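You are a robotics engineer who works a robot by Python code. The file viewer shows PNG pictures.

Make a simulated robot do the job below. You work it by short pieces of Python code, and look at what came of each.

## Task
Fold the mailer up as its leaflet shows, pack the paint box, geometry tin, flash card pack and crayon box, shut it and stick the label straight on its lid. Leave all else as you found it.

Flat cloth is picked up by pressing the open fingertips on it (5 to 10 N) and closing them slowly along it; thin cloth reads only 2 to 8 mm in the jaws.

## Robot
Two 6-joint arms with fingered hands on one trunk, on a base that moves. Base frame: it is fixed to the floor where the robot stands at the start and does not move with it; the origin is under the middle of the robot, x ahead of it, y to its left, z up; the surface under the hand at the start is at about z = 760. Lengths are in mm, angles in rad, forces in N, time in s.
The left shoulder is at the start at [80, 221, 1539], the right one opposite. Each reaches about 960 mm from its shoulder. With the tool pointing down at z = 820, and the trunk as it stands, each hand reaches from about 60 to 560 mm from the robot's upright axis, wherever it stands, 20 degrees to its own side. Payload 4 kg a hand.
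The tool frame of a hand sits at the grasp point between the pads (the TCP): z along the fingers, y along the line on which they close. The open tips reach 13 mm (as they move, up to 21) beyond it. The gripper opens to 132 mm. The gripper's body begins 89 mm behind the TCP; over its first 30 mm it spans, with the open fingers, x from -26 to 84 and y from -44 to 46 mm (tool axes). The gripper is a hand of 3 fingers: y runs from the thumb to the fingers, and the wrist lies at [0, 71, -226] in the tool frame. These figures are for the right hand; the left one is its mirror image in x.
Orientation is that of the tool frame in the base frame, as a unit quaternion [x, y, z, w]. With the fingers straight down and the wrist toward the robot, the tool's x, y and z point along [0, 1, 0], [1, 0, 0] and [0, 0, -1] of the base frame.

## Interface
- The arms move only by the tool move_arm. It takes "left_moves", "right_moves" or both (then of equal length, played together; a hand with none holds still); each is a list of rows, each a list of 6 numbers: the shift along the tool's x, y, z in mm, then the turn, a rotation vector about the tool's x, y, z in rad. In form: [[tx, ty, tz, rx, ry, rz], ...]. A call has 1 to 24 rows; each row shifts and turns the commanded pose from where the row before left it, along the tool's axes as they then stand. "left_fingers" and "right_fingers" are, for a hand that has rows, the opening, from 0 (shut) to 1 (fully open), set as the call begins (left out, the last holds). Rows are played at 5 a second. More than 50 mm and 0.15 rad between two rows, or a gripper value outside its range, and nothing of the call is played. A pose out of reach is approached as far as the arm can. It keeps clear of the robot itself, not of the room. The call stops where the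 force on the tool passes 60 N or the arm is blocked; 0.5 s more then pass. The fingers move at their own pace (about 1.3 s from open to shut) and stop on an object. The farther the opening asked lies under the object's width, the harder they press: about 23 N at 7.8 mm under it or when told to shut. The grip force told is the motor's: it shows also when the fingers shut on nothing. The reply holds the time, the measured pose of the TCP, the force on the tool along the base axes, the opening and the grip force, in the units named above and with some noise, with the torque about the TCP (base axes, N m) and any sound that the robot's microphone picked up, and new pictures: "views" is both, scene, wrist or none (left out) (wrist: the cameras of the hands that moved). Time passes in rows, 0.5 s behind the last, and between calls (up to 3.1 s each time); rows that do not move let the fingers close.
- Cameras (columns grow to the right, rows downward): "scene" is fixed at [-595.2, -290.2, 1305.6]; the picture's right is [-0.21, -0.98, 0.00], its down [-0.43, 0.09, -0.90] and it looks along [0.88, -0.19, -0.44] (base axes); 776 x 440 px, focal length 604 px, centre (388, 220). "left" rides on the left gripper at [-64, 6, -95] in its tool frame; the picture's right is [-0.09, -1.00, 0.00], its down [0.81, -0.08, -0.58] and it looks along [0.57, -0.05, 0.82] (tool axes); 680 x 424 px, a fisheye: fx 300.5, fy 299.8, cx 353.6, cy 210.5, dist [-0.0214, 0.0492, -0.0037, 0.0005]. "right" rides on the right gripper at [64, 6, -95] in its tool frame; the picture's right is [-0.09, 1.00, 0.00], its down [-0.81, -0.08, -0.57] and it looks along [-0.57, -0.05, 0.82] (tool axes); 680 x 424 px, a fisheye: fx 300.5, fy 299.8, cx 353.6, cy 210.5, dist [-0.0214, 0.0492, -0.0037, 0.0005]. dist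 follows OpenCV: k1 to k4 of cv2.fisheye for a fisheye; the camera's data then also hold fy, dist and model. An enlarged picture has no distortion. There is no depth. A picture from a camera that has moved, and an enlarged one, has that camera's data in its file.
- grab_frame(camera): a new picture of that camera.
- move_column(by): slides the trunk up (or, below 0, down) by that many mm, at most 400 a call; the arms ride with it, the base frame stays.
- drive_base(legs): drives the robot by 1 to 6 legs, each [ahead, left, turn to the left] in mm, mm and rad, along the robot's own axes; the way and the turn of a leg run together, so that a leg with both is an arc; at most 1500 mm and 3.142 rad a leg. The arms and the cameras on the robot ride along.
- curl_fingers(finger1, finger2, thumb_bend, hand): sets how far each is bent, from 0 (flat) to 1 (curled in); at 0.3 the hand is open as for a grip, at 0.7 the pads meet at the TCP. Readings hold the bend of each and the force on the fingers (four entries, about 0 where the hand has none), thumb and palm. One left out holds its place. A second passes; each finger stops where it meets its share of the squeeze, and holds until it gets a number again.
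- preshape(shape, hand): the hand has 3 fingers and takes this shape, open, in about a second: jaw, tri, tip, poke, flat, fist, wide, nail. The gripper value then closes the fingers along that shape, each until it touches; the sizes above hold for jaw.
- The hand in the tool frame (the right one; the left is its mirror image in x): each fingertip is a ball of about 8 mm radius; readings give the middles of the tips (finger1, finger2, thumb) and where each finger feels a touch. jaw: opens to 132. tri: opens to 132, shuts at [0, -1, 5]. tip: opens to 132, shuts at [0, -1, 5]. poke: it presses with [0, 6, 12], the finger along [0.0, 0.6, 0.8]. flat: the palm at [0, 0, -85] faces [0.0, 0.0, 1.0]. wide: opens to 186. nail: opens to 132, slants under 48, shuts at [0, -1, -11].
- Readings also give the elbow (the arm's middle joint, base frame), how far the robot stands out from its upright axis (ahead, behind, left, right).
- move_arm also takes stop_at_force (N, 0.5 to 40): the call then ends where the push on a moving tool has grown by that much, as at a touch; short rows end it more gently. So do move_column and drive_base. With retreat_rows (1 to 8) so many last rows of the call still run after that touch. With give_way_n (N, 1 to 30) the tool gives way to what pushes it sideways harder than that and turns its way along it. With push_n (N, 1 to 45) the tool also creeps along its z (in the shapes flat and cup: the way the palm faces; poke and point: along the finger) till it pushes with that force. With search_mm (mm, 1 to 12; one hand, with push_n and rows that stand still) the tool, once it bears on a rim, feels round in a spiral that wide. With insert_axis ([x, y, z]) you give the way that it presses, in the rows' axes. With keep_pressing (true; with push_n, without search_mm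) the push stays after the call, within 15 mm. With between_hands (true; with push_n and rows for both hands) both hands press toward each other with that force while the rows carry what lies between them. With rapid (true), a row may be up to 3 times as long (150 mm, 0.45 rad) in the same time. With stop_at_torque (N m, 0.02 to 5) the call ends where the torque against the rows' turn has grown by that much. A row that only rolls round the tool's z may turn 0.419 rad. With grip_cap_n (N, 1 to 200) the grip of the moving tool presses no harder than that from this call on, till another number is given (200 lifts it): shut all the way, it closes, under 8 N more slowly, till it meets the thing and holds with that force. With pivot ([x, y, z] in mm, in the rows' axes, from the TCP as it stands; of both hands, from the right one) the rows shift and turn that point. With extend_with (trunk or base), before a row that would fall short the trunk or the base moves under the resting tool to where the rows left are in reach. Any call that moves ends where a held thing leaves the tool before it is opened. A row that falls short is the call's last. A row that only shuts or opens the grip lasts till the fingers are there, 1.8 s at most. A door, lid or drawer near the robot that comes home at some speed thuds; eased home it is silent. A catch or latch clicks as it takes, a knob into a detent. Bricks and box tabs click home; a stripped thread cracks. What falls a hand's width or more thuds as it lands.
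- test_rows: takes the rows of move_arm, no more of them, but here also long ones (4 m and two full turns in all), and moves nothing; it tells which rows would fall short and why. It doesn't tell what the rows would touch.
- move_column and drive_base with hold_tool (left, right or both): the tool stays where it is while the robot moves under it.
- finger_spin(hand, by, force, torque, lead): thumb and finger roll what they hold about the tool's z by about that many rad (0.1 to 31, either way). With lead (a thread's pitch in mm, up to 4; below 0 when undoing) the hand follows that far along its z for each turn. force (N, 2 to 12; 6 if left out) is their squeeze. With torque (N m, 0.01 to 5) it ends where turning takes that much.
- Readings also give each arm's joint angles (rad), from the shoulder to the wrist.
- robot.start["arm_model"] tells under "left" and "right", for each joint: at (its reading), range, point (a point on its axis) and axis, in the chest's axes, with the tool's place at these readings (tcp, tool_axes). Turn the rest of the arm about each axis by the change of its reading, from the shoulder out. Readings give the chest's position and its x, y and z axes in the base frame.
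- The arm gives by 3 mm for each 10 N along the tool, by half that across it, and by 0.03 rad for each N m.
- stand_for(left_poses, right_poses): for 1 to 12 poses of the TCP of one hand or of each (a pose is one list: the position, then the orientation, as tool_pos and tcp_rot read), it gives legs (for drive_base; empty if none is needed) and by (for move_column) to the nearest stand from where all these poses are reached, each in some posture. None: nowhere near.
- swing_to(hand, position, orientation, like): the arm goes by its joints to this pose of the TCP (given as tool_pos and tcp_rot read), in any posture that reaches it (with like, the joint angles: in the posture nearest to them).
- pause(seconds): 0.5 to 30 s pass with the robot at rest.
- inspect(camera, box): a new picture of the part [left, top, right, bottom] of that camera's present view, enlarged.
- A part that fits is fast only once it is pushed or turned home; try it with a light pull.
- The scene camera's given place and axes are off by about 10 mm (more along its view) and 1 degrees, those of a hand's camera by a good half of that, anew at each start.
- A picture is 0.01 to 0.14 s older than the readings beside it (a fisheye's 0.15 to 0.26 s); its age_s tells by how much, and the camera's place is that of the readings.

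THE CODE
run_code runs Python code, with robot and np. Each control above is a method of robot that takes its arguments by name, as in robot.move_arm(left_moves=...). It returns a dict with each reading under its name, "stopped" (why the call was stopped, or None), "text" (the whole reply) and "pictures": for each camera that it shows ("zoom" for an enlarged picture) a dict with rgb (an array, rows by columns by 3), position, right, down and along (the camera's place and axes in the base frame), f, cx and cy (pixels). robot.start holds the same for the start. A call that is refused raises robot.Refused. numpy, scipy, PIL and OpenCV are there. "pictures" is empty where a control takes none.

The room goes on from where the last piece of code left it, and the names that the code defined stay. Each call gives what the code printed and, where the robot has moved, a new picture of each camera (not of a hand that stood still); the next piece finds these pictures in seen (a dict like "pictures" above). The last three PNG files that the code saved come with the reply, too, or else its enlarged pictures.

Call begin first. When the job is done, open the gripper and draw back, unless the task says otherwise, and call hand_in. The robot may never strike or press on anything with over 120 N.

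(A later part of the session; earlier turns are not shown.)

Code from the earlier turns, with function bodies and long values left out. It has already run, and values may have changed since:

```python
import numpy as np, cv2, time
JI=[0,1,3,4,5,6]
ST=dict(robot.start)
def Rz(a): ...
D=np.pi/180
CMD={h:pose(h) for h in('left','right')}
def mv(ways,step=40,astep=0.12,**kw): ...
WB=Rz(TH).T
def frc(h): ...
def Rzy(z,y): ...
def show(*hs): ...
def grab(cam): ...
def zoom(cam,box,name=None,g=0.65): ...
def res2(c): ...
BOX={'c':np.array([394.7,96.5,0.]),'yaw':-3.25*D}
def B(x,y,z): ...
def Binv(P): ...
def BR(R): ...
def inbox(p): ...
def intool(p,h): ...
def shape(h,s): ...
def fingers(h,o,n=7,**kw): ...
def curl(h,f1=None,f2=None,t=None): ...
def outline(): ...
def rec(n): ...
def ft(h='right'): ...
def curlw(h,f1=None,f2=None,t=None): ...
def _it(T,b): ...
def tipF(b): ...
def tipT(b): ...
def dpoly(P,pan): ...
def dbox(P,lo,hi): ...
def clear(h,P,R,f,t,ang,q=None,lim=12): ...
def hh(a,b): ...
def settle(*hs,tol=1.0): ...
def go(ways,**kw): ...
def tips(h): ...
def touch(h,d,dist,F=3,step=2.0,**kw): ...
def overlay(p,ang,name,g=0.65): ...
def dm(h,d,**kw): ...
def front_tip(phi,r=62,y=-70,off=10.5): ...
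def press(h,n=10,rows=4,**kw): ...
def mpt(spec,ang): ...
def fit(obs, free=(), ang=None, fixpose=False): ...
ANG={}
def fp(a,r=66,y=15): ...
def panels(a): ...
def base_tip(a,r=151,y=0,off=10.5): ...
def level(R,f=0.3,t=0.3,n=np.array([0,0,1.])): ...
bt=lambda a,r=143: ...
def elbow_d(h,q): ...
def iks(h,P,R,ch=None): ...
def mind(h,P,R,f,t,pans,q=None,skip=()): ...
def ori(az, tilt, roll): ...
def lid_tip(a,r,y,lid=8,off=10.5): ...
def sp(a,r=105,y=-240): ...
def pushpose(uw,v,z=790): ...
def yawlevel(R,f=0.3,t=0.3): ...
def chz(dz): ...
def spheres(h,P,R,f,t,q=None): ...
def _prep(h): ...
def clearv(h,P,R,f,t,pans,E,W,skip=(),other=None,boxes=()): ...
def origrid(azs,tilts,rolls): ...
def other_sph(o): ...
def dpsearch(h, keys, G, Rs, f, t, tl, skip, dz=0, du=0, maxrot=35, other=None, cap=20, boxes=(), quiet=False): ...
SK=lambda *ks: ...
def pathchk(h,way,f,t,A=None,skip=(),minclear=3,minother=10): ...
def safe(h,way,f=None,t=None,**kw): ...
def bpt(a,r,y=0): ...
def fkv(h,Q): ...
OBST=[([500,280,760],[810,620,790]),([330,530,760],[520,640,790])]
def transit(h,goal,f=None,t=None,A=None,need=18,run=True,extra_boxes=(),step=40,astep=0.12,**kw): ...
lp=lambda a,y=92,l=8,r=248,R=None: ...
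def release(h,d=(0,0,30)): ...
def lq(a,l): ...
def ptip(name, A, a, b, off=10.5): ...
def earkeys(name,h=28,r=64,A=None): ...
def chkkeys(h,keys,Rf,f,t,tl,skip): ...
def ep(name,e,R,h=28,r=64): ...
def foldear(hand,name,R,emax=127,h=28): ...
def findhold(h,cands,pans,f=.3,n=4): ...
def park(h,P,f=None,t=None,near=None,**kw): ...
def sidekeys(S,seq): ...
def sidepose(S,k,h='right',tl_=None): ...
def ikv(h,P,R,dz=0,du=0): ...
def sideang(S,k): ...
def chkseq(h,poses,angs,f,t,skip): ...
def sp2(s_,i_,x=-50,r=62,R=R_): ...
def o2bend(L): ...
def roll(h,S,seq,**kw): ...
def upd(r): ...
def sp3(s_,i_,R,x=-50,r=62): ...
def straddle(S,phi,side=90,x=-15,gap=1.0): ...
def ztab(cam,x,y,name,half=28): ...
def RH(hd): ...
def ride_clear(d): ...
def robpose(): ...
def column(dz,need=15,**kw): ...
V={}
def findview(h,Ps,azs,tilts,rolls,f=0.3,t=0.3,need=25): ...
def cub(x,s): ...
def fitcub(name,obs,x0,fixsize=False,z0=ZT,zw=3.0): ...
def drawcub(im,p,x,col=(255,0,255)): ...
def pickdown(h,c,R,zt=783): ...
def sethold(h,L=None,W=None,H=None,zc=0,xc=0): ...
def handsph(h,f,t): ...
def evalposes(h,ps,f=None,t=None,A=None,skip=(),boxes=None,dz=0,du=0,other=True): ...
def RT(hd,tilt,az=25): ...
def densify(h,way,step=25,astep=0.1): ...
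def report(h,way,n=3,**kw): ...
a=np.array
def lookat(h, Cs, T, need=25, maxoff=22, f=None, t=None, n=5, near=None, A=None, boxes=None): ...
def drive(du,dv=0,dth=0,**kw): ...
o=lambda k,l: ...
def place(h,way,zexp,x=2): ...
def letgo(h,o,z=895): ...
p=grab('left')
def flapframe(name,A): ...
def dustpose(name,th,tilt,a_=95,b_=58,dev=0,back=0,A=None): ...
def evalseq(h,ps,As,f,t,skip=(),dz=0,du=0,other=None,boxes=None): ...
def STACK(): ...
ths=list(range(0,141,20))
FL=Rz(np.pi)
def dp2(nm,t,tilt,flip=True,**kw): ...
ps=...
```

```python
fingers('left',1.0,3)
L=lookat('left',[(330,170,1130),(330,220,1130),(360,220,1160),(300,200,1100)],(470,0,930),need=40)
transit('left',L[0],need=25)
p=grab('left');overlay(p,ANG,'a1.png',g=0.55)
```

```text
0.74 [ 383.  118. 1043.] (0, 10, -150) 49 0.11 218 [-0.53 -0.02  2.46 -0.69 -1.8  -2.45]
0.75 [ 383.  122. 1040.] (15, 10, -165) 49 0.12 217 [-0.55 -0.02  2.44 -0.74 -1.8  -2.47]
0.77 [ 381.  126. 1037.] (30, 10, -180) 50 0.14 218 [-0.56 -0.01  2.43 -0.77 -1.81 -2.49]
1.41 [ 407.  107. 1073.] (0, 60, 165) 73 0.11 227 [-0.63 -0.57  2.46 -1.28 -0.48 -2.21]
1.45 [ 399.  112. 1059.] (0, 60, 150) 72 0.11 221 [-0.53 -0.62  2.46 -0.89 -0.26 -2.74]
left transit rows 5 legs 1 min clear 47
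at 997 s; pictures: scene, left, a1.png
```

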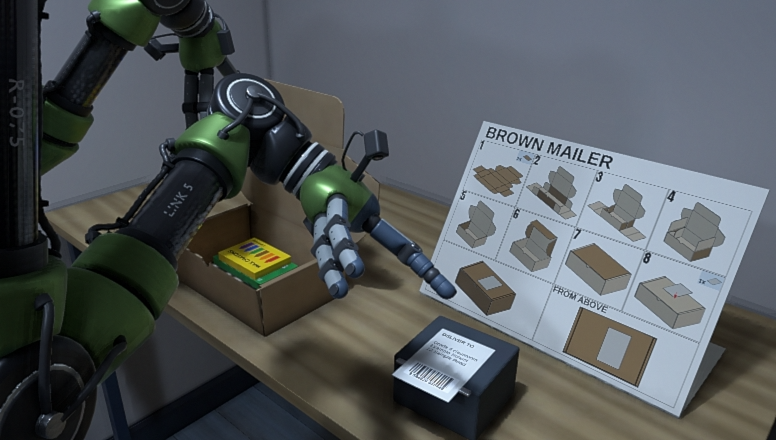

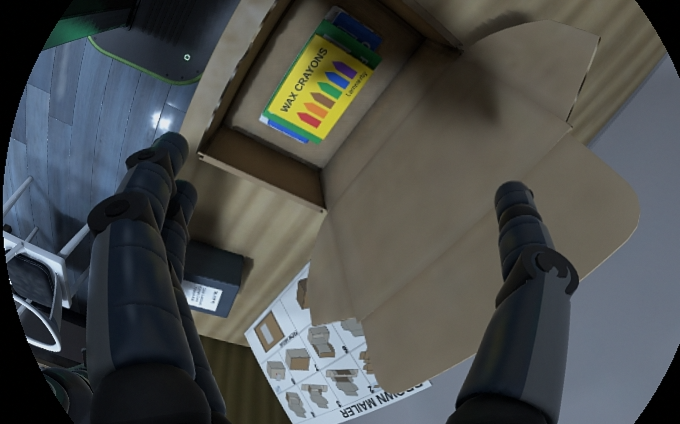

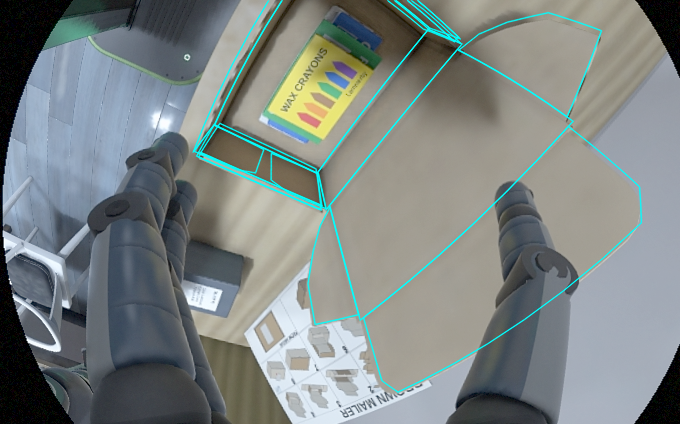

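```python
L=lookat('left',[(360,340,1120),(390,360,1120),(400,380,1080),(340,380,1080)],(460,-20,930),need=40)
transit('left',L[0],need=25)
def dkeys(nm,ths,tilts,devs,flip,a_=102,b_=57):
    ps=[dp2(nm,t,ti,flip,a_=a_,b_=b_,dev=dv) for t,ti,dv in zip(ths,tilts,devs)];As=[dict(ANG,**{nm:t}) for t in ths];return ps,As
def dshow(h,nm,ps,As,f=.67):
    q,mg,ed,c,w=evalseq(h,ps,As,f,f,[(['ftip','ttip','fmid','tmid'],[nm])],other=other_sph('left' if h=='right' else 'right'))
    for i in range(len(ps)): print(As[i][nm],ps[i][0].round(),q[i].round(2),'mg %.2f ed %d c %.0f'%(mg[i],ed[i],c[i]),w[i])
ths=[0,15,30,45,60,75,92]
ps1,As1=dkeys('dustR',ths,[35,35,38,42,48,54,60],[0,0,0,0,0,-2,-8],True)
dshow('right','dustR',ps1,As1)
p=grab('left');overlay(p,ANG,'a1.png',g=0.55)
```

```text
1.73 [ 405.  260. 1051.] (-75, 20, -75) 64 0.12 256 [ 0.26  0.04  2.45  0.11 -1.82 -2.69]
1.86 [ 427.  278. 1049.] (-90, 20, -60) 56 0.12 297 [ 0.29  0.16  2.31  0.13 -1.89 -2.73]
1.89 [ 382.  251. 1051.] (-90, 20, -75) 65 0.1 252 [ 0.3   0.03  2.46  0.31 -1.86 -2.88]
1.96 [ 407.  249. 1068.] (-75, 30, -75) 70 0.12 261 [ 0.35  0.05  2.45  0.31 -1.82 -2.6 ]
2.0 [ 447.  274. 1070.] (-60, 30, -90) 88 0.17 268 [ 0.37  0.07  2.39  0.29 -1.66 -2.65]
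left transit rows 4 legs 1 min clear 28
0 [497. -81. 950.] [-0.01  0.11  1.92  0.46 -1.34 -2.82] mg 0.19 ed 268 c 18 ftip-dustR
15 [481. -79. 951.] [-0.08 -0.    2.06  0.21 -1.28 -2.53] mg 0.47 ed 232 c 18 ftip-dustR
30 [467. -73. 952.] [-0.18 -0.11  2.17 -0.05 -1.23 -2.18] mg 0.40 ed 201 c 18 ftip-dustR
45 [455. -64. 953.] [-0.33 -0.19  2.22 -0.37 -1.24 -1.77] mg 0.34 ed 186 c 18 ftip-dustR
60 [445. -52. 954.] [-0.54 -0.24  2.22 -0.7  -1.33 -1.32] mg 0.34 ed 190 c 18 ftip-dustR
75 [439. -38. 954.] [-0.73 -0.22  2.15 -0.95 -1.52 -0.96] mg 0.41 ed 200 c 18 ftip-dustR
92 [436. -20. 954.] [-0.88 -0.15  2.03 -1.12 -1.71 -0.7 ] mg 0.30 ed 203 c 17 ftip-dustR
at 1000 s; pictures: scene, left, a1.png
```

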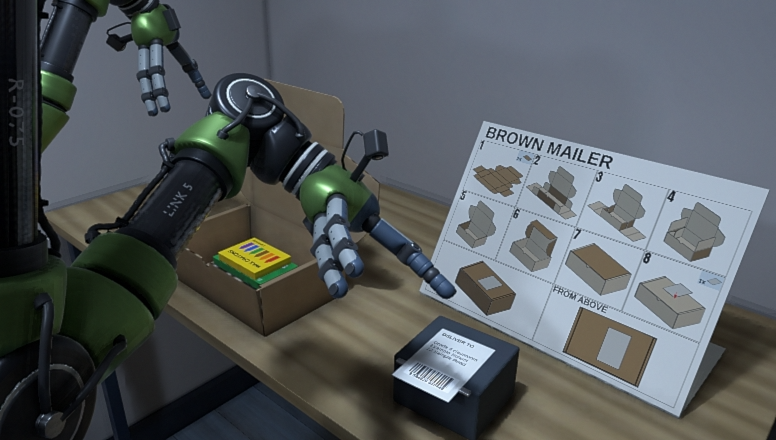

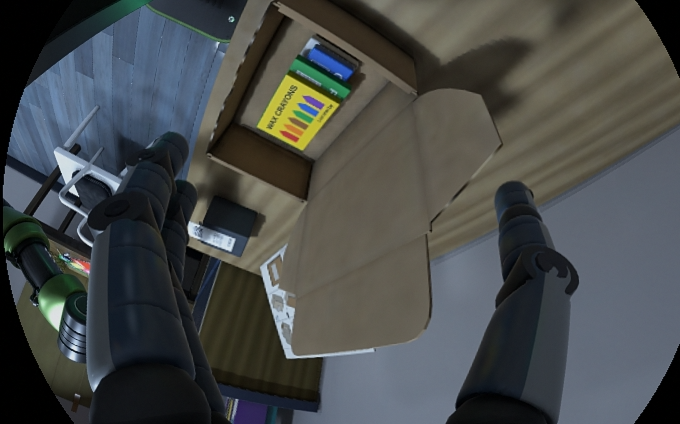

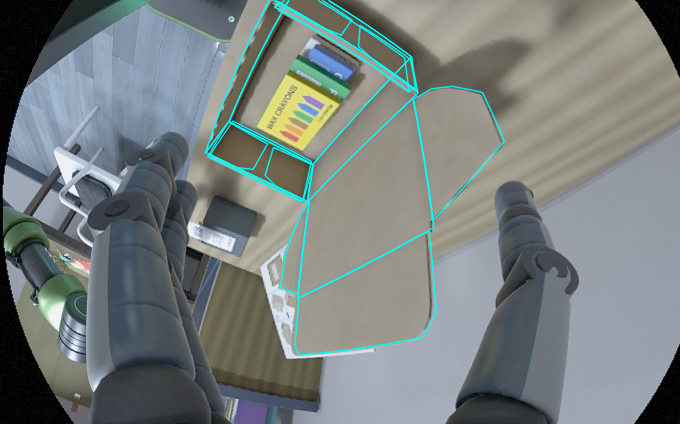

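```python
ths=list(range(0,91,10))+[95]
ps1,As1=dkeys('dustR',ths,[48]*len(ths),[0]*7+[-1,-4,-8,-11],True)
dshow('right','dustR',ps1[::2],As1[::2])
fingers('right',40/132,5)
pre=dp2('dustR',0,48,True,a_=102,b_=57,back=60)
transit('right',pre,need=25)
p=grab('right');overlay(p,ANG,'a1.png',g=0.55)
```

```text
0 [497. -82. 949.] [ 0.09  0.07  1.85  0.7  -1.26 -2.85] mg 0.15 ed 261 c 18 ftip-dustR
20 [476. -78. 951.] [-0.01 -0.12  2.08  0.35 -1.09 -2.45] mg 0.48 ed 199 c 18 ftip-dustR
40 [458. -68. 953.] [-0.24 -0.24  2.21 -0.19 -1.06 -1.87] mg 0.35 ed 175 c 18 ftip-dustR
60 [445. -52. 954.] [-0.54 -0.24  2.22 -0.7  -1.33 -1.32] mg 0.34 ed 190 c 18 ftip-dustR
80 [438. -33. 955.] [-0.74 -0.14  2.13 -0.94 -1.67 -1.04] mg 0.34 ed 201 c 18 ftip-dustR
95 [437. -17. 955.] [-0.82 -0.06  2.05 -1.01 -1.83 -0.94] mg 0.18 ed 205 c 16 ftip-dustR
right transit rows 44 legs 2 min clear 32
at 1014 s; pictures: scene, right, a1.png
```

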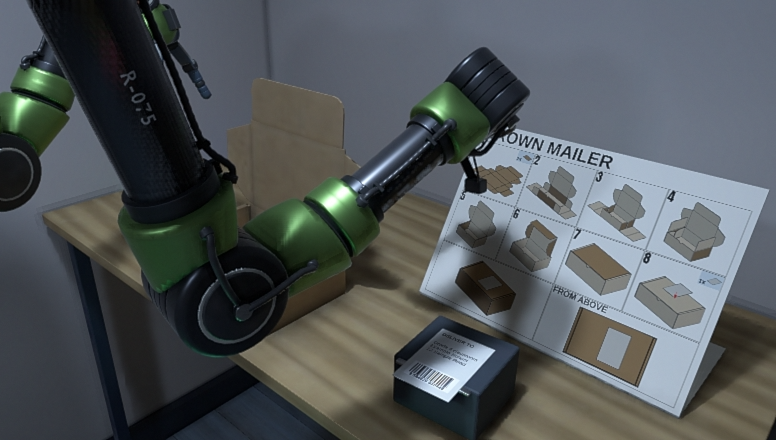

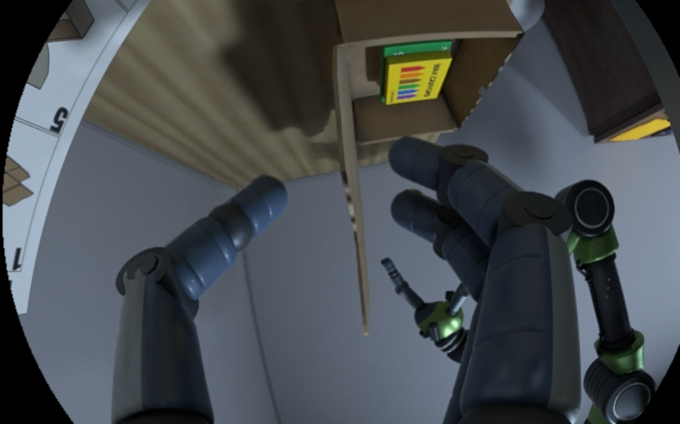

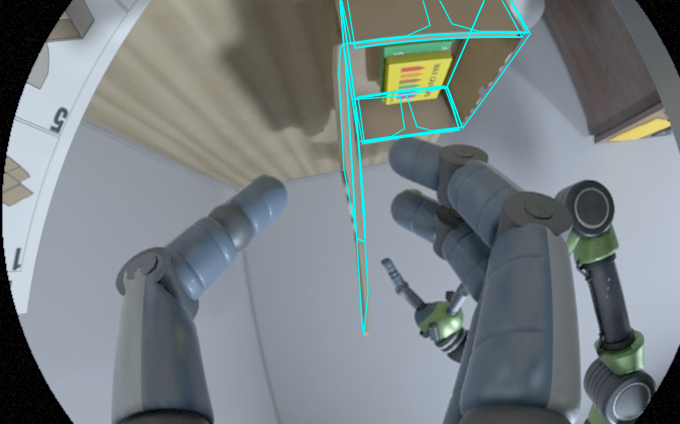

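```python
r=go({'right':[ps1[0]]},step=8,stop_at_force=3)
fingers('right',0,6,grip_cap_n=16);show('right');print(tips('right').round(1))
for i in(2,4,5):
    r=mv({'right':ps1[{2:1,4:3,5:5}[i]:i+1]},step=5,astep=0.05);upd(robot.pause(seconds=0.5));show('right');print('  T',WB@a(ST['right_torque']))
p=grab('left');overlay(p,As1[5],'a1.png',g=0.55)
```

```text
right P [497.9 -82.9 948.9] z [-0.07  0.74 -0.67] y [-1.   0.   0.1] F [ 0.1  0.9 -0.8] open 0.0 grip 15.8 ff [7.7, 7.0, 0.0, 0.0, 14.5, 0.0] q [ 0.08  0.07  1.87  0.7  -1.27 -2.84]
[[490.9 -87.5 936.9]
 [492.6 -71.5 954.8]
 [506.2 -80.4 945.8]]
right P [476.1 -80.1 953.4] z [ 0.18  0.7  -0.69] y [-0.94  0.34  0.1 ] F [ 0.4 -0.3 -1.8] open 0.0 grip 16.0 ff [6.5, 9.1, 0.0, 0.0, 15.9, 0.0] q [-0.01 -0.12  2.1   0.36 -1.1  -2.46]
  T [ 0.038 -0.015  0.05 ]
right P [458.3 -70.  954.1] z [ 0.4   0.57 -0.72] y [-0.76  0.64  0.08] F [-0.2  0.5 -1.7] open 0.0 grip 15.3 ff [5.9, 10.6, 0.0, 0.0, 17.0, 0.1] q [-0.23 -0.24  2.23 -0.19 -1.07 -1.88]
  T [ 0.041 -0.029  0.12 ]
right P [452.2 -62.1 955.3] z [ 0.5   0.48 -0.72] y [-0.64  0.76  0.06] F [-0.2 -1.3 -2.1] open 0.0 grip 15.9 ff [6.7, 9.4, 0.1, 0.1, 16.8, 0.0] q [-0.39 -0.26  2.25 -0.47 -1.17 -1.57]
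  T [-0.008  0.006  0.07 ]
at 1028 s; pictures: scene, right, a1.png
```

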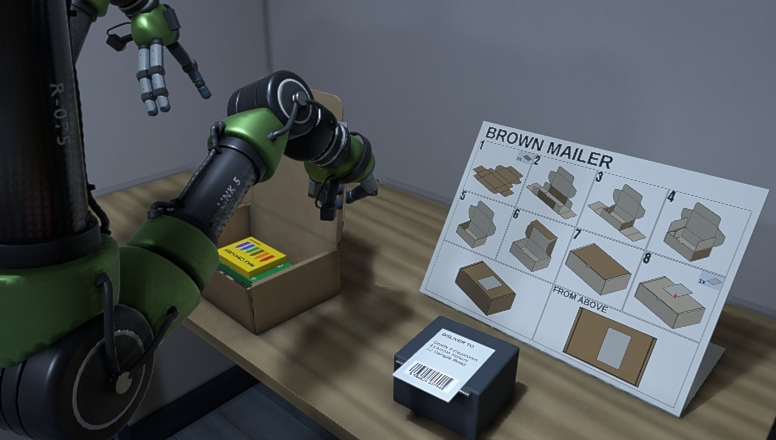

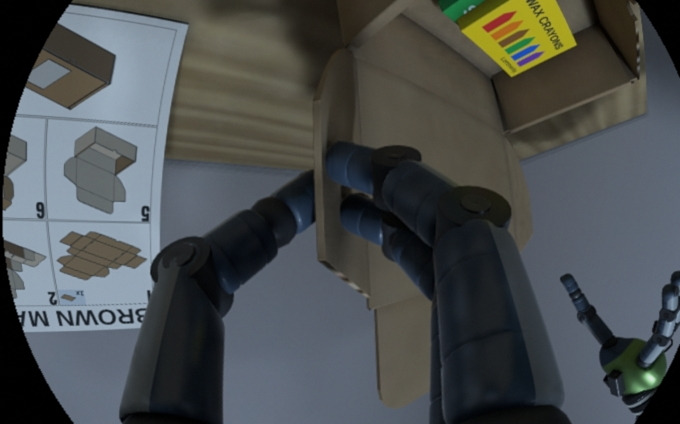

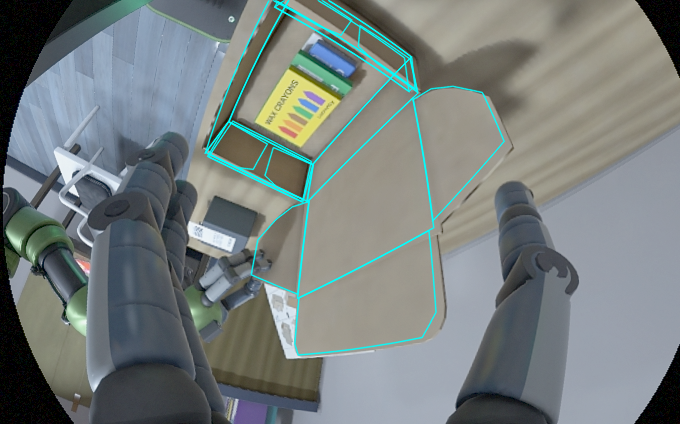

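```python
V['s']=zoom('scene',[180,200,380,350],'a1.png',g=0.55)
V['l']=zoom('left',[170,0,530,380],'a2.png',g=0.55)
overlay(V['l'],As1[5],'a3.png',g=0.55)
```

```text
at 1028 s; pictures: a1.png, a2.png, a3.png
```

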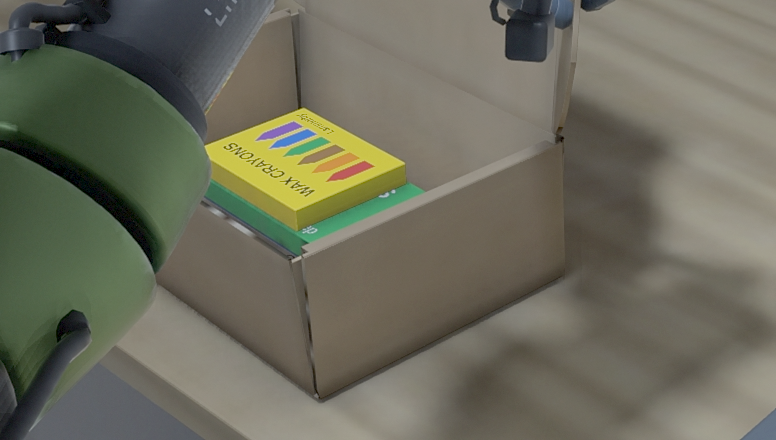

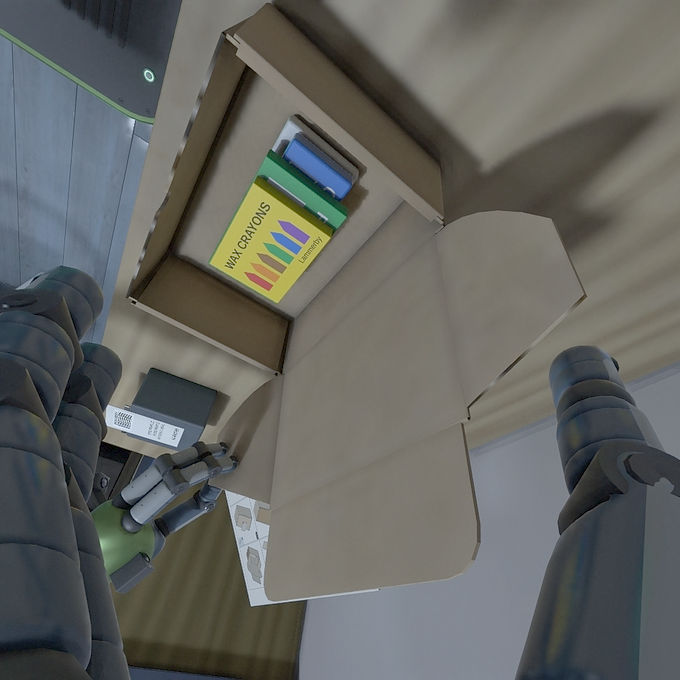

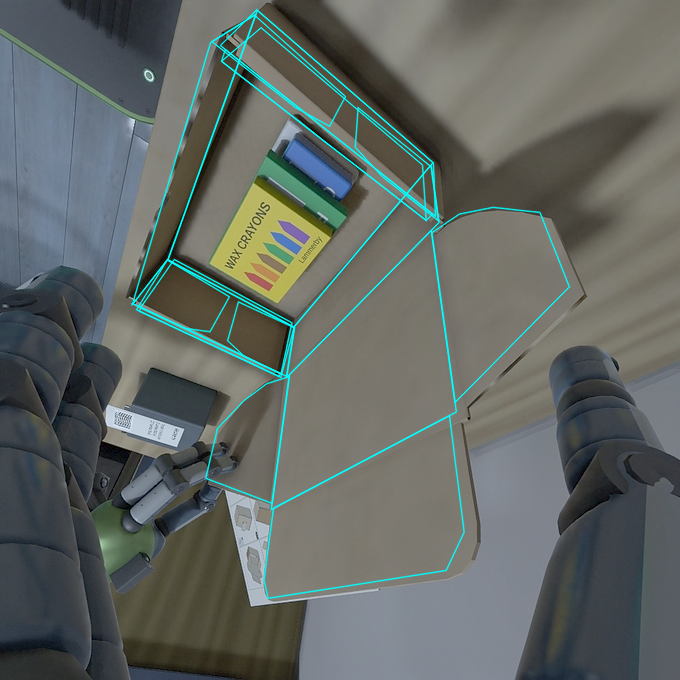

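```python
ANG['dustR']=48
fit([(V['s'],(-83,-130,760.5),(321,400)),(V['s'],(83,-130,760.5),(565,276)),(V['s'],('sideR',-83,84),(303,259)),(V['s'],('sideR',83,84),(562,141)),
(V['l'],(-83,130,761),(272,3)),(V['l'],(83,130,761),(440,154)),(V['l'],('sideL',-83,84),(233,35)),(V['l'],('sideL',83,84),(444,220)),(V['l'],('sideR',-83,84),(127,299)),(V['l'],('sideR',83,84),(280,375)),
(V['l'],('dustL',127,73.5),(585,295)),(V['l'],('lid',118.5,156),(468,420)),(V['l'],('dustR',127,73.5),(208,484))],('lid','dustR'))
overlay(V['l'],ANG,'a1.png',g=0.55)
o_,ex_,e_,n_=flapframe('dustR',ANG);t=tips('right');print([[round((x-o_)@k,1) for k in(ex_,e_,n_)] for x in t])
```

```text
box [397.6 102.6] -2.2 {'lid': -2.9, 'dustR': 40.1} res [2.8 1.6 0.9 2.4 2.6 6.  0.8 2.3 5.4 2.9 1.1 4.9 3.1]
[[np.float64(93.7), np.float64(64.5), np.float64(-7.8)], [np.float64(111.3), np.float64(48.0), np.float64(-8.3)], [np.float64(103.5), np.float64(59.2), np.float64(6.4)]]
at 1028 s; pictures: a1.png
```

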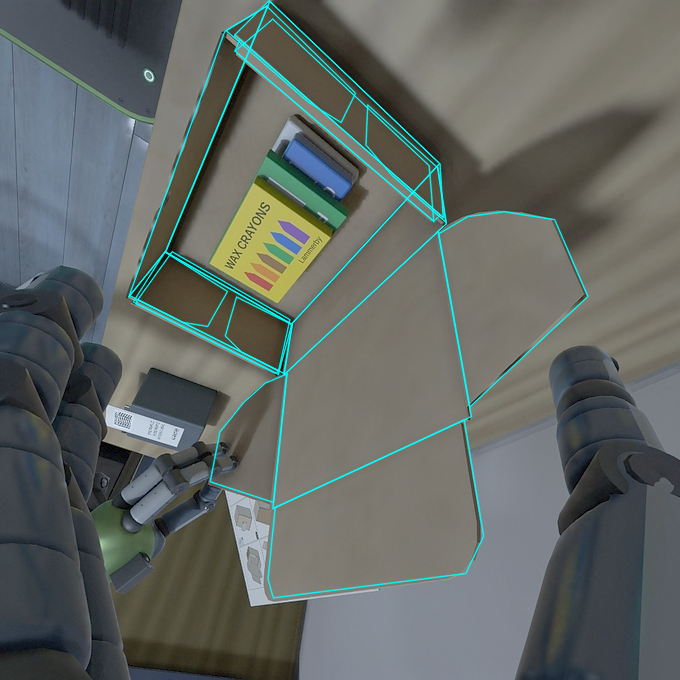

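```python
open('lib20.py','w').write('''
def union_sph(h,ps,f=.72,t=.72):
    P=np.array([p[0] for p in ps],float);R=np.array([p[1] for p in ps]);q=ikv(h,P,R)[0];N=[];C=[];Rr=[]
    for i in range(len(ps)):
        qq=np.zeros(7);qq[JI]=q[i];n,c,r=spheres(h,P[i],R[i],f,t,qq)
        if len(c)%2: n=np.r_[n,n[-1:]];c=np.r_[c,c[-1:]];r=np.r_[r,r[-1:]]
        N.append(n);C.append(c);Rr.append(r)
    return np.concatenate(N),np.concatenate(C),np.concatenate(Rr)
def holdsearch(h,Xs,As,other,tl,f,t,tilts=range(10,56,10),n=6,up=45):
    G,Rs=origrid(range(-180,180,15),tilts,range(-180,180,15));out=[];q0=np.array(ST[h+'_joint angles'])[JI]
    for X in Xs:
        P=X-Rs@tl;q,mg,ed,E,W=ikv(h,P,Rs);q2,mg2,ed2,_,_=ikv(h,P+[0,0,up],Rs);ok=np.where((mg>0.12)&(ed>135)&(mg2>0.08)&(ed2>130))[0]
        if not len(ok): continue
        # the chosen tip must be the lowest part
        nn,cc,rr=handsph(h,f,t);low=((P[ok][:,None]+np.einsum('nij,kj->nki',Rs[ok],cc))[:,:,2]-rr).min(1)
        ok=ok[low>X[2]-9.5]
        if not len(ok): continue
        c,w=clearv(h,P[ok],Rs[ok],f,t,[panels(A) for A in As],E[ok],W[ok],(),other,())
        for i,j in enumerate(ok): out.append((min(c[i],30)-0.1*G[j][1]-1.5*np.linalg.norm((q[j]-q0)*[2,2,2,.8,1,.6]),P[j],Rs[j],G[j],Binv(X).round(),round(float(c[i])),w[i],round(float(mg[j]),2),int(ed[j]),q[j].round(2)))
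    out.sort(key=lambda o:-o[0])
    for o in out[:n]: print(round(o[0],1),*o[3:])
    return [(o[1],o[2]) for o in out]
''');exec(open('lib20.py').read())
th1=[50,60,70,80,90,97];ps1,As1=dkeys('dustR',th1,[48]*6,[0,0,-1,-4,-8,-11],True,a_=103,b_=58)
th2=[60,75,90,105,120,130,138];ps2,As2=dkeys('dustR',th2,[48]*7,[5,0,0,0,-4,-8,-12],False,a_=103,b_=58)
dshow('right','dustR',ps1,As1);dshow('right','dustR',ps2,As2)
U=union_sph('right',ps1[::2]+ps2[::2])
H=holdsearch('left',[B(x,y,819+8) for x,y in((0,35),(-15,35),(15,35))],[ANG,As2[-1]],U,tipT(0.55),0.2,0.55)
```

```text
50 [448. -57. 956.] [-0.42 -0.24  2.24 -0.51 -1.24 -1.52] mg 0.32 ed 184 c 18 ftip-dustR
60 [442. -48. 956.] [-0.57 -0.22  2.23 -0.71 -1.42 -1.3 ] mg 0.34 ed 193 c 18 ftip-dustR
70 [438. -38. 957.] [-0.68 -0.16  2.18 -0.85 -1.6  -1.15] mg 0.39 ed 199 c 18 ftip-dustR
80 [436. -28. 957.] [-0.76 -0.1   2.12 -0.94 -1.75 -1.05] mg 0.26 ed 203 c 18 ftip-dustR
90 [435. -18. 957.] [-0.81 -0.04  2.06 -1.   -1.86 -0.98] mg 0.14 ed 206 c 17 ftip-dustR
97 [436. -11. 957.] [-0.84  0.    2.01 -1.03 -1.94 -0.93] mg 0.07 ed 209 c 16 ftip-dustR
60 [442. -48. 956.] [-0.13 -0.19  2.18  0.9  -1.51  1.23] mg 0.38 ed 181 c 17 ftip-dustR
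75 [437. -33. 957.] [-0.28 -0.24  2.23  0.71 -1.31  1.44] mg 0.33 ed 178 c 18 ftip-dustR
90 [435. -17. 957.] [-0.51 -0.23  2.24  0.33 -1.11  1.85] mg 0.33 ed 189 c 18 ftip-dustR
105 [438.  -2. 957.] [-0.7  -0.15  2.17 -0.09 -1.1   2.29] mg 0.40 ed 200 c 18 ftip-dustR
120 [444.  13. 956.] [-0.79 -0.05  2.07 -0.35 -1.17  2.56] mg 0.45 ed 206 c 17 ftip-dustR
130 [450.  21. 956.] [-0.83  0.02  1.99 -0.46 -1.22  2.68] mg 0.33 ed 211 c 17 ftip-dustR
138 [456.  27. 955.] [-0.84  0.06  1.93 -0.52 -1.25  2.75] mg 0.26 ed 216 c 16 ftip-dustR
24.4 (-105, 30, -60) [-15.  35. 827.] 29 wrist-OTHER 0.2 156 [ 0.02 -0.28  2.05  0.3  -1.25 -2.8 ]
24.1 (-120, 40, -30) [-15.  35. 827.] 31 wrist-OTHER 0.43 203 [ 0.02 -0.11  1.92  0.23 -1.58 -2.53]
24.0 (-120, 40, -30) [  0.  35. 827.] 30 wrist-OTHER 0.43 215 [ 0.02 -0.07  1.88  0.23 -1.57 -2.53]
23.9 (-120, 40, -30) [ 15.  35. 827.] 30 palm-lid 0.44 227 [ 0.02 -0.03  1.84  0.23 -1.57 -2.53]
23.8 (-135, 40, -30) [  0.  35. 827.] 30 palm-lid 0.23 235 [ 0.01 -0.    1.81  0.29 -1.63 -2.77]
22.8 (-120, 50, -15) [-15.  35. 827.] 31 tprox-stripL 0.26 235 [ 0.06 -0.01  1.79  0.26 -1.75 -2.33]
at 1028 s; pictures: none, as the robot has not moved
```

```python
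curlw('left',0.2,0.2,0.55);print(ST['left_fingertips'])
Rh=ori(-120,40,-30);tl=a(ST['left_fingertips'][2]);Xh=B(2,28,819+8)
Ph=Xh-Rh@tl
print(evalposes('left',[(Ph+[0,0,z],Rh) for z in(50,25,0)],boxes=()))
transit('left',(Ph+[0,0,45],Rh),need=20)
go({'left':[(Ph+[0,0,8],Rh)]},step=8,stop_at_force=3)
r=touch('left',[0,0,-1],16,F=4,step=1.0);show('left');print(Binv(tips('left')[2]).round(1))
```

```text
[[-12.5, 84.7, 0.8], [11.7, 84.0, -0.2], [0.2, -34.1, 3.9]]
(array([[-0.001, -0.036,  1.997,  0.231, -1.713, -2.477],
       [-0.001, -0.053,  1.939,  0.229, -1.641, -2.494],
       [-0.001, -0.064,  1.877,  0.229, -1.57 , -2.511]]), array([0.294, 0.366, 0.438]), array([224.817, 219.789, 216.324]), array([50.014, 46.794, 36.072]), array(['palm-lid', 'palm-lid', 'cam-stripL'], dtype=object))
left transit rows 6 legs 1 min clear 38
  ! stopped in row 6 (left hand): the force on the tool changed by as much as was asked; the commanded pose now lies on the row's line, as far along as the tool got
STOP: stopped in row 6 (left hand): the force on the tool changed by as much as was asked; the commanded pose now lies on the row's line, as far along as the tool got
left P [376.5 122.7 856. ] z [-0.35 -0.54 -0.77] y [-0.78 -0.29  0.56] F [-0.7 -1.6  5. ] open 105.8 grip 2.7 ff [0.1, 0.0, 0.1, 0.0, 5.2, 0.0] q [-0.   -0.06  1.9   0.23 -1.59 -2.51]
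[  4.5  29.2 832.1]
at 1038 s; pictures: scene, left
```

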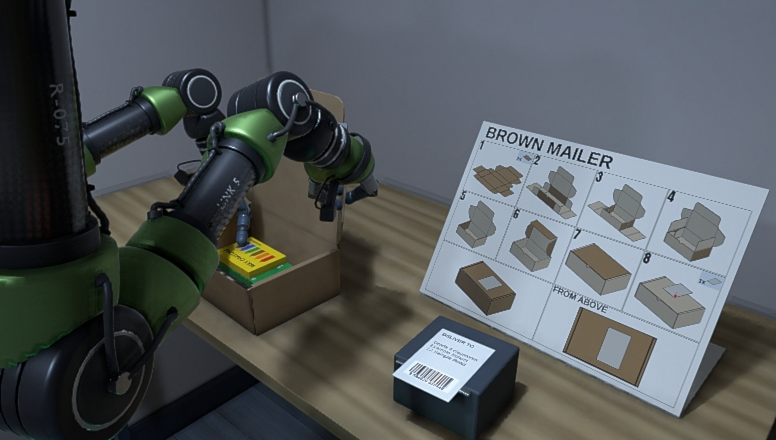

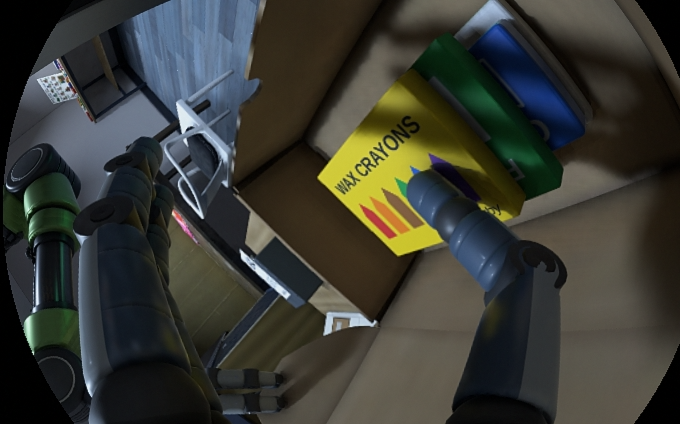

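```python
def pressto(h,N,d=(0,0,-1),maxd=7):
    d=a(d,float);tot=0
    for i in range(7):
        upd(robot.pause(seconds=0.5));F=-frc(h)@d
        if F>N-1.5 or tot>=maxd: break
        s=min(1.5,max(0.6,(N-F)/6));dm(h,d*s);tot+=s
    print(h,'press',frc(h).round(1),'went',round(tot,1))
def STACK(): return [(list(B(-38,-86,763)),list(B(44,86,793))),(list(B(-38,-66,763)),list(B(44,66,824)))]
OBST[:]=STACK()
pressto('left',12)
for i0,i1 in((0,2),(2,4),(4,6)):
    r=mv({'right':ps1[i0:i1]},step=4,astep=0.05);upd(robot.pause(seconds=0.5));show('right');print('  T',WB@a(ST['right_torque']),'left',frc('left').round(1))
p=grab('right');overlay(p,As1[5],'a1.png',g=0.55)
```

```text
left press [-1.7  0.4 12.8] went 4.5
right P [442.8 -48.7 957.1] z [ 0.56  0.35 -0.75] y [-0.46  0.88  0.07] F [ 0.1 -0.7 -5.8] open 0.0 grip 15.6 ff [7.3, 7.3, 0.0, 0.1, 15.9, 0.1] q [-0.57 -0.22  2.23 -0.71 -1.43 -1.31]
  T [-0.001  0.05   0.06 ] left [-0.6  0.4 11.1]
right P [436.3 -28.2 956.7] z [ 0.63  0.16 -0.76] y [-0.2   0.98  0.03] F [ 0.4 -1.5 -5. ] open 0.0 grip 15.9 ff [7.4, 6.5, 0.0, 0.0, 15.8, 0.0] q [-0.76 -0.1   2.13 -0.94 -1.76 -1.05]
  T [ 0.01   0.066 -0.02 ] left [-0.9 -0.7 10.8]
right P [435.9 -12.2 958.5] z [ 0.65  0.03 -0.76] y [-0.03  1.    0.01] F [ 1.4 -2.6 -4.6] open 0.0 grip 16.2 ff [7.6, 5.8, 0.0, 0.1, 15.7, 0.0] q [-0.84  0.    2.02 -1.03 -1.94 -0.93]
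  T [ 0.063  0.053 -0.06 ] left [-1.1 -0.3 11.4]
at 1051 s; pictures: scene, right, a1.png
```

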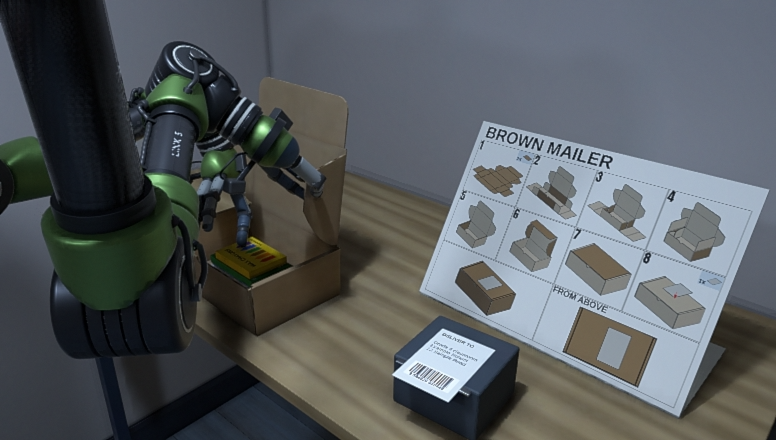

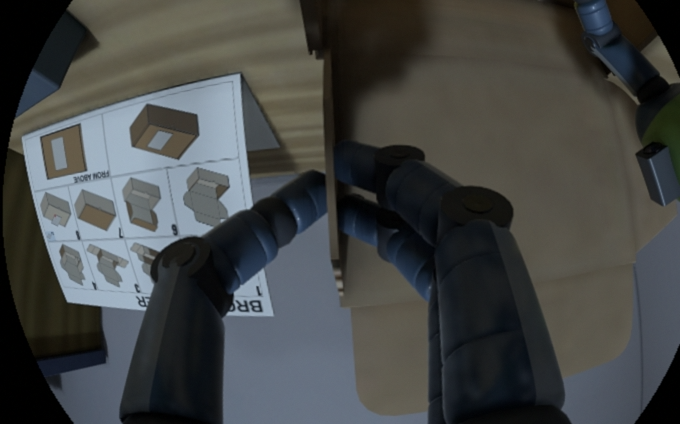

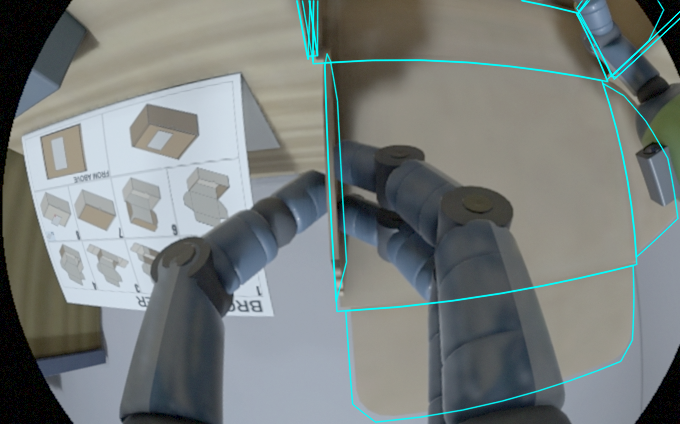

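```python
back=[(P-[0,0,1],R) for P,R in (ps1[3],ps1[2],ps1[1])]
mv({'right':back},step=5,astep=0.06);show('right')
fingers('right',40/132,5)
P,R=CMD['right'];r=go({'right':[(P-R[:,2]*60,R)]},step=10,stop_at_force=3)
ANG['dustR']=59
p=grab('right');overlay(p,ANG,'a1.png',g=0.55)
V['r']=zoom('right',[170,0,530,380],'a2.png',g=0.5)
V['s']=zoom('scene',[220,60,420,340],'a3.png',g=0.55)
```

```text
right P [442.9 -48.4 955.7] z [ 0.56  0.35 -0.75] y [-0.47  0.88  0.06] F [ 0.6  1.9 -0.9] open 0.0 grip 15.6 ff [6.2, 8.9, 0.0, 0.1, 14.0, 0.0] q [-0.57 -0.22  2.23 -0.71 -1.42 -1.3 ]
at 1060 s; pictures: scene, right, a1.png, a2.png, a3.png
```

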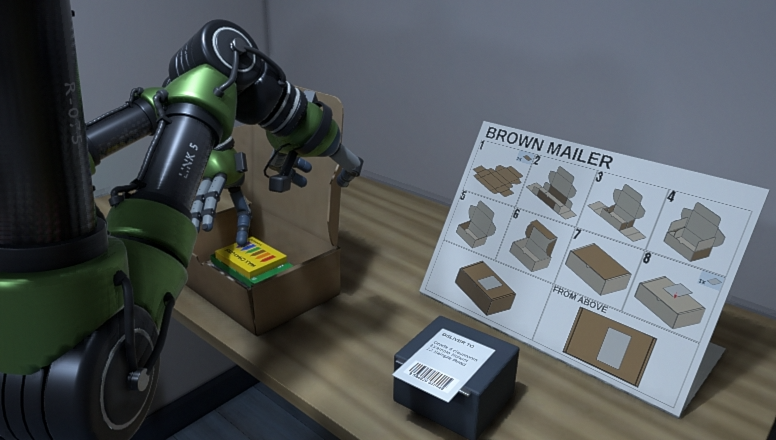

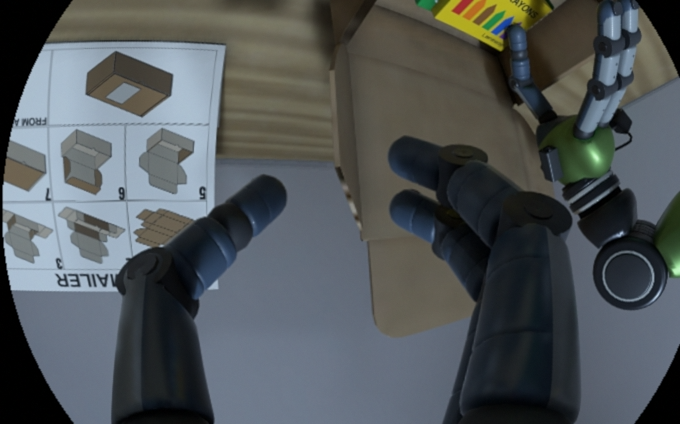

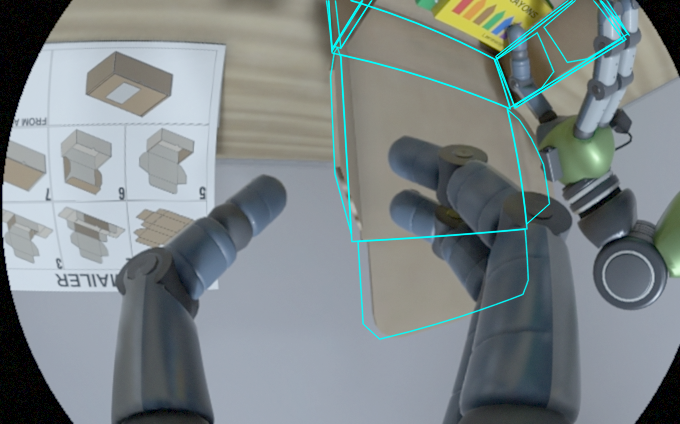

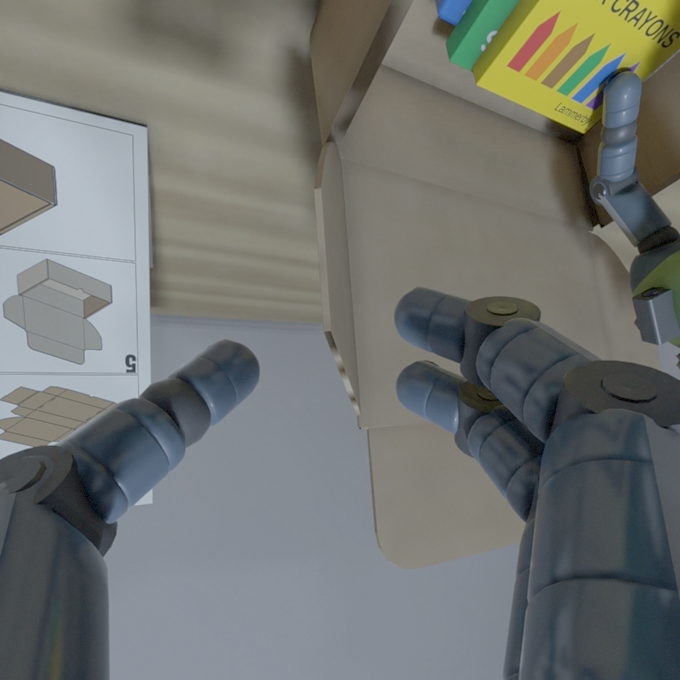

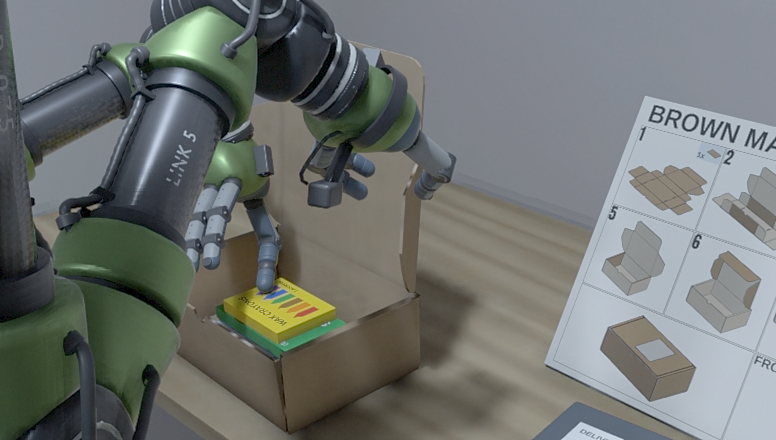

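```python
fit([(V['r'],('dustR',127,73.5),(326,335)),(V['r'],('dustR',154,0),(361,428)),(V['s'],('dustR',127,73.5),(404,192)),(V['s'],(-83,-130,760.5),(289,432)),(V['s'],(83,-130,760.5),(419,366)),(V['s'],('sideR',-83,84),(279,357)),(V['s'],('sideR',83,84),(418,297)),(V['r'],('dustR',2,0),(335,140))],('lid','dustR'))
overlay(V['r'],ANG,'a1.png',g=0.5)
t0=ANG['dustR']
pre=dp2('dustR',t0,48,False,a_=102,b_=57,back=55,dev=5)
transit('right',pre,need=20)
p=grab('right');overlay(p,ANG,'a2.png',g=0.55)
```

```text
box [396.1 105.5] -1.8 {'lid': -2.1, 'dustR': 55.5} res [ 2.   6.3  3.7  4.5  2.8  1.7  3.4 12.8]
right transit rows 30 legs 3 min clear 20
at 1068 s; pictures: scene, right, a1.png, a2.png
```

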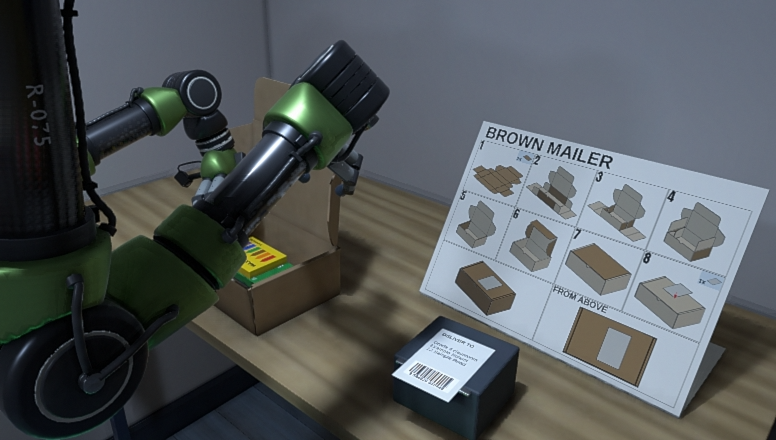

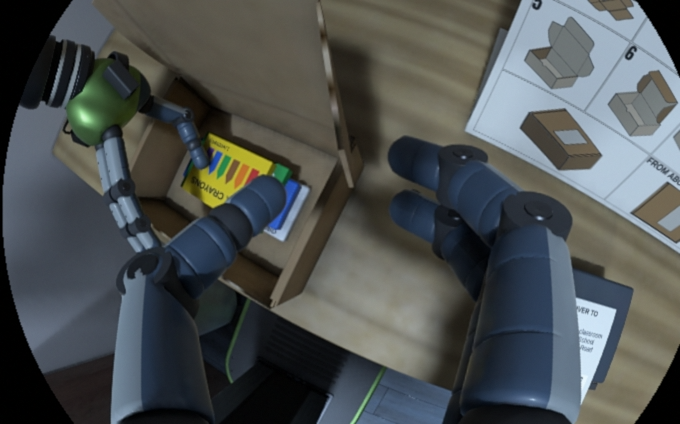

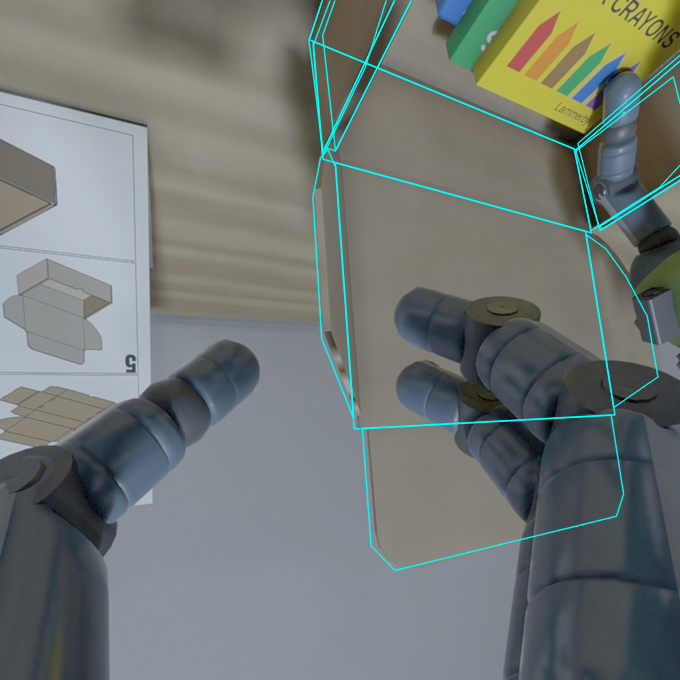

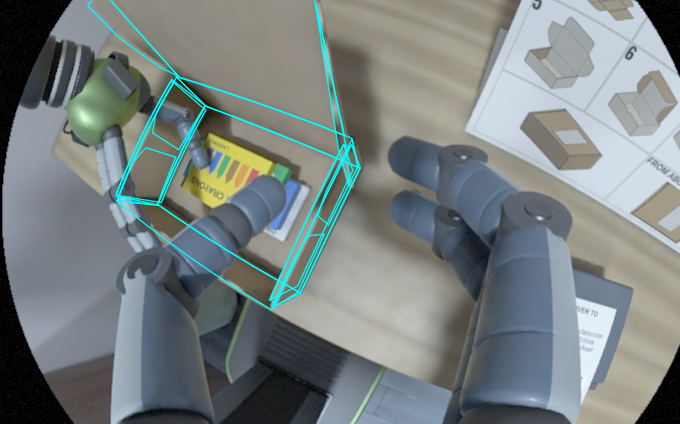

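```python
th2=[t0,68,80,90,100,110,120,130,138];ps2,As2=dkeys('dustR',th2,[48]*9,[5,3,0,0,0,0,-3,-6,-9],False,a_=102,b_=57)
dshow('right','dustR',ps2[::2],As2[::2])
r=go({'right':[ps2[0]]},step=8,stop_at_force=3)
fingers('right',0,6,grip_cap_n=18);show('right')
for i0,i1 in((1,4),(4,7),(7,9)):
    r=mv({'right':ps2[i0:i1]},step=4,astep=0.05);upd(robot.pause(seconds=0.5));show('right');print('  T',WB@a(ST['right_torque']),'left',frc('left').round(1))
p=grab('right');overlay(p,As2[-1],'a1.png',g=0.55)
V['r']=zoom('right',[170,0,530,380],'a2.png',g=0.5)
p=grab('left');overlay(p,As2[-1],'a3.png',g=0.55)
```

```text
55.5 [443. -48. 954.] [-0.09 -0.17  2.14  0.96 -1.58  1.14] mg 0.43 ed 186 c 17 ftip-dustR
80 [434. -25. 956.] [-0.36 -0.25  2.23  0.6  -1.2   1.54] mg 0.34 ed 181 c 18 ftip-dustR
100 [435.  -4. 956.] [-0.65 -0.19  2.19  0.04 -1.06  2.14] mg 0.38 ed 197 c 18 ftip-dustR
120 [443.  15. 955.] [-0.81 -0.05  2.05 -0.38 -1.15  2.58] mg 0.42 ed 206 c 18 ftip-dustR
138 [455.  29. 953.] [-0.86  0.08  1.9  -0.58 -1.25  2.8 ] mg 0.20 ed 217 c 16 palm-OTHER
right P [444.1 -48.4 955. ] z [ 0.58  0.35 -0.74] y [ 0.46 -0.89 -0.05] F [-0.5  0.2  0.4] open 1.7 grip 18.3 ff [7.1, 8.3, 0.1, 0.0, 15.5, 0.0] q [-0.09 -0.18  2.15  0.95 -1.57  1.14]
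right P [434.6 -15.6 955.9] z [ 0.66 -0.02 -0.75] y [-0.03 -1.    0.  ] F [ 0.2 -2.3 -0.1] open 2.2 grip 18.2 ff [8.9, 7.9, 0.1, 0.1, 14.6, 0.0] q [-0.52 -0.24  2.24  0.32 -1.09  1.84]
  T [-0.034 -0.013 -0.08 ] left [-0.2  0.1 11.2]
right P [441.6  12.8 955.2] z [ 0.57 -0.36 -0.74] y [-0.48 -0.88  0.05] F [ 0.2 -3.2  0.5] open 1.4 grip 18.1 ff [8.8, 7.5, 0.0, 0.0, 13.9, 0.0] q [-0.82 -0.06  2.07 -0.39 -1.16  2.59]
  T [-0.042 -0.007 -0.06 ] left [-0.  -0.4 11.8]
right P [453.5  27.3 954.2] z [ 0.49 -0.48 -0.73] y [-0.65 -0.76  0.07] F [-0.  -5.9  0.1] open 1.4 grip 18.0 ff [10.1, 7.2, 0.0, 0.0, 13.7, 0.0] q [-0.87  0.07  1.92 -0.59 -1.26  2.81]
  T [-0.008  0.006 -0.08 ] left [ 0.4 -0.3 11.9]
at 1084 s; pictures: scene, right, a1.png, a2.png, a3.png
```

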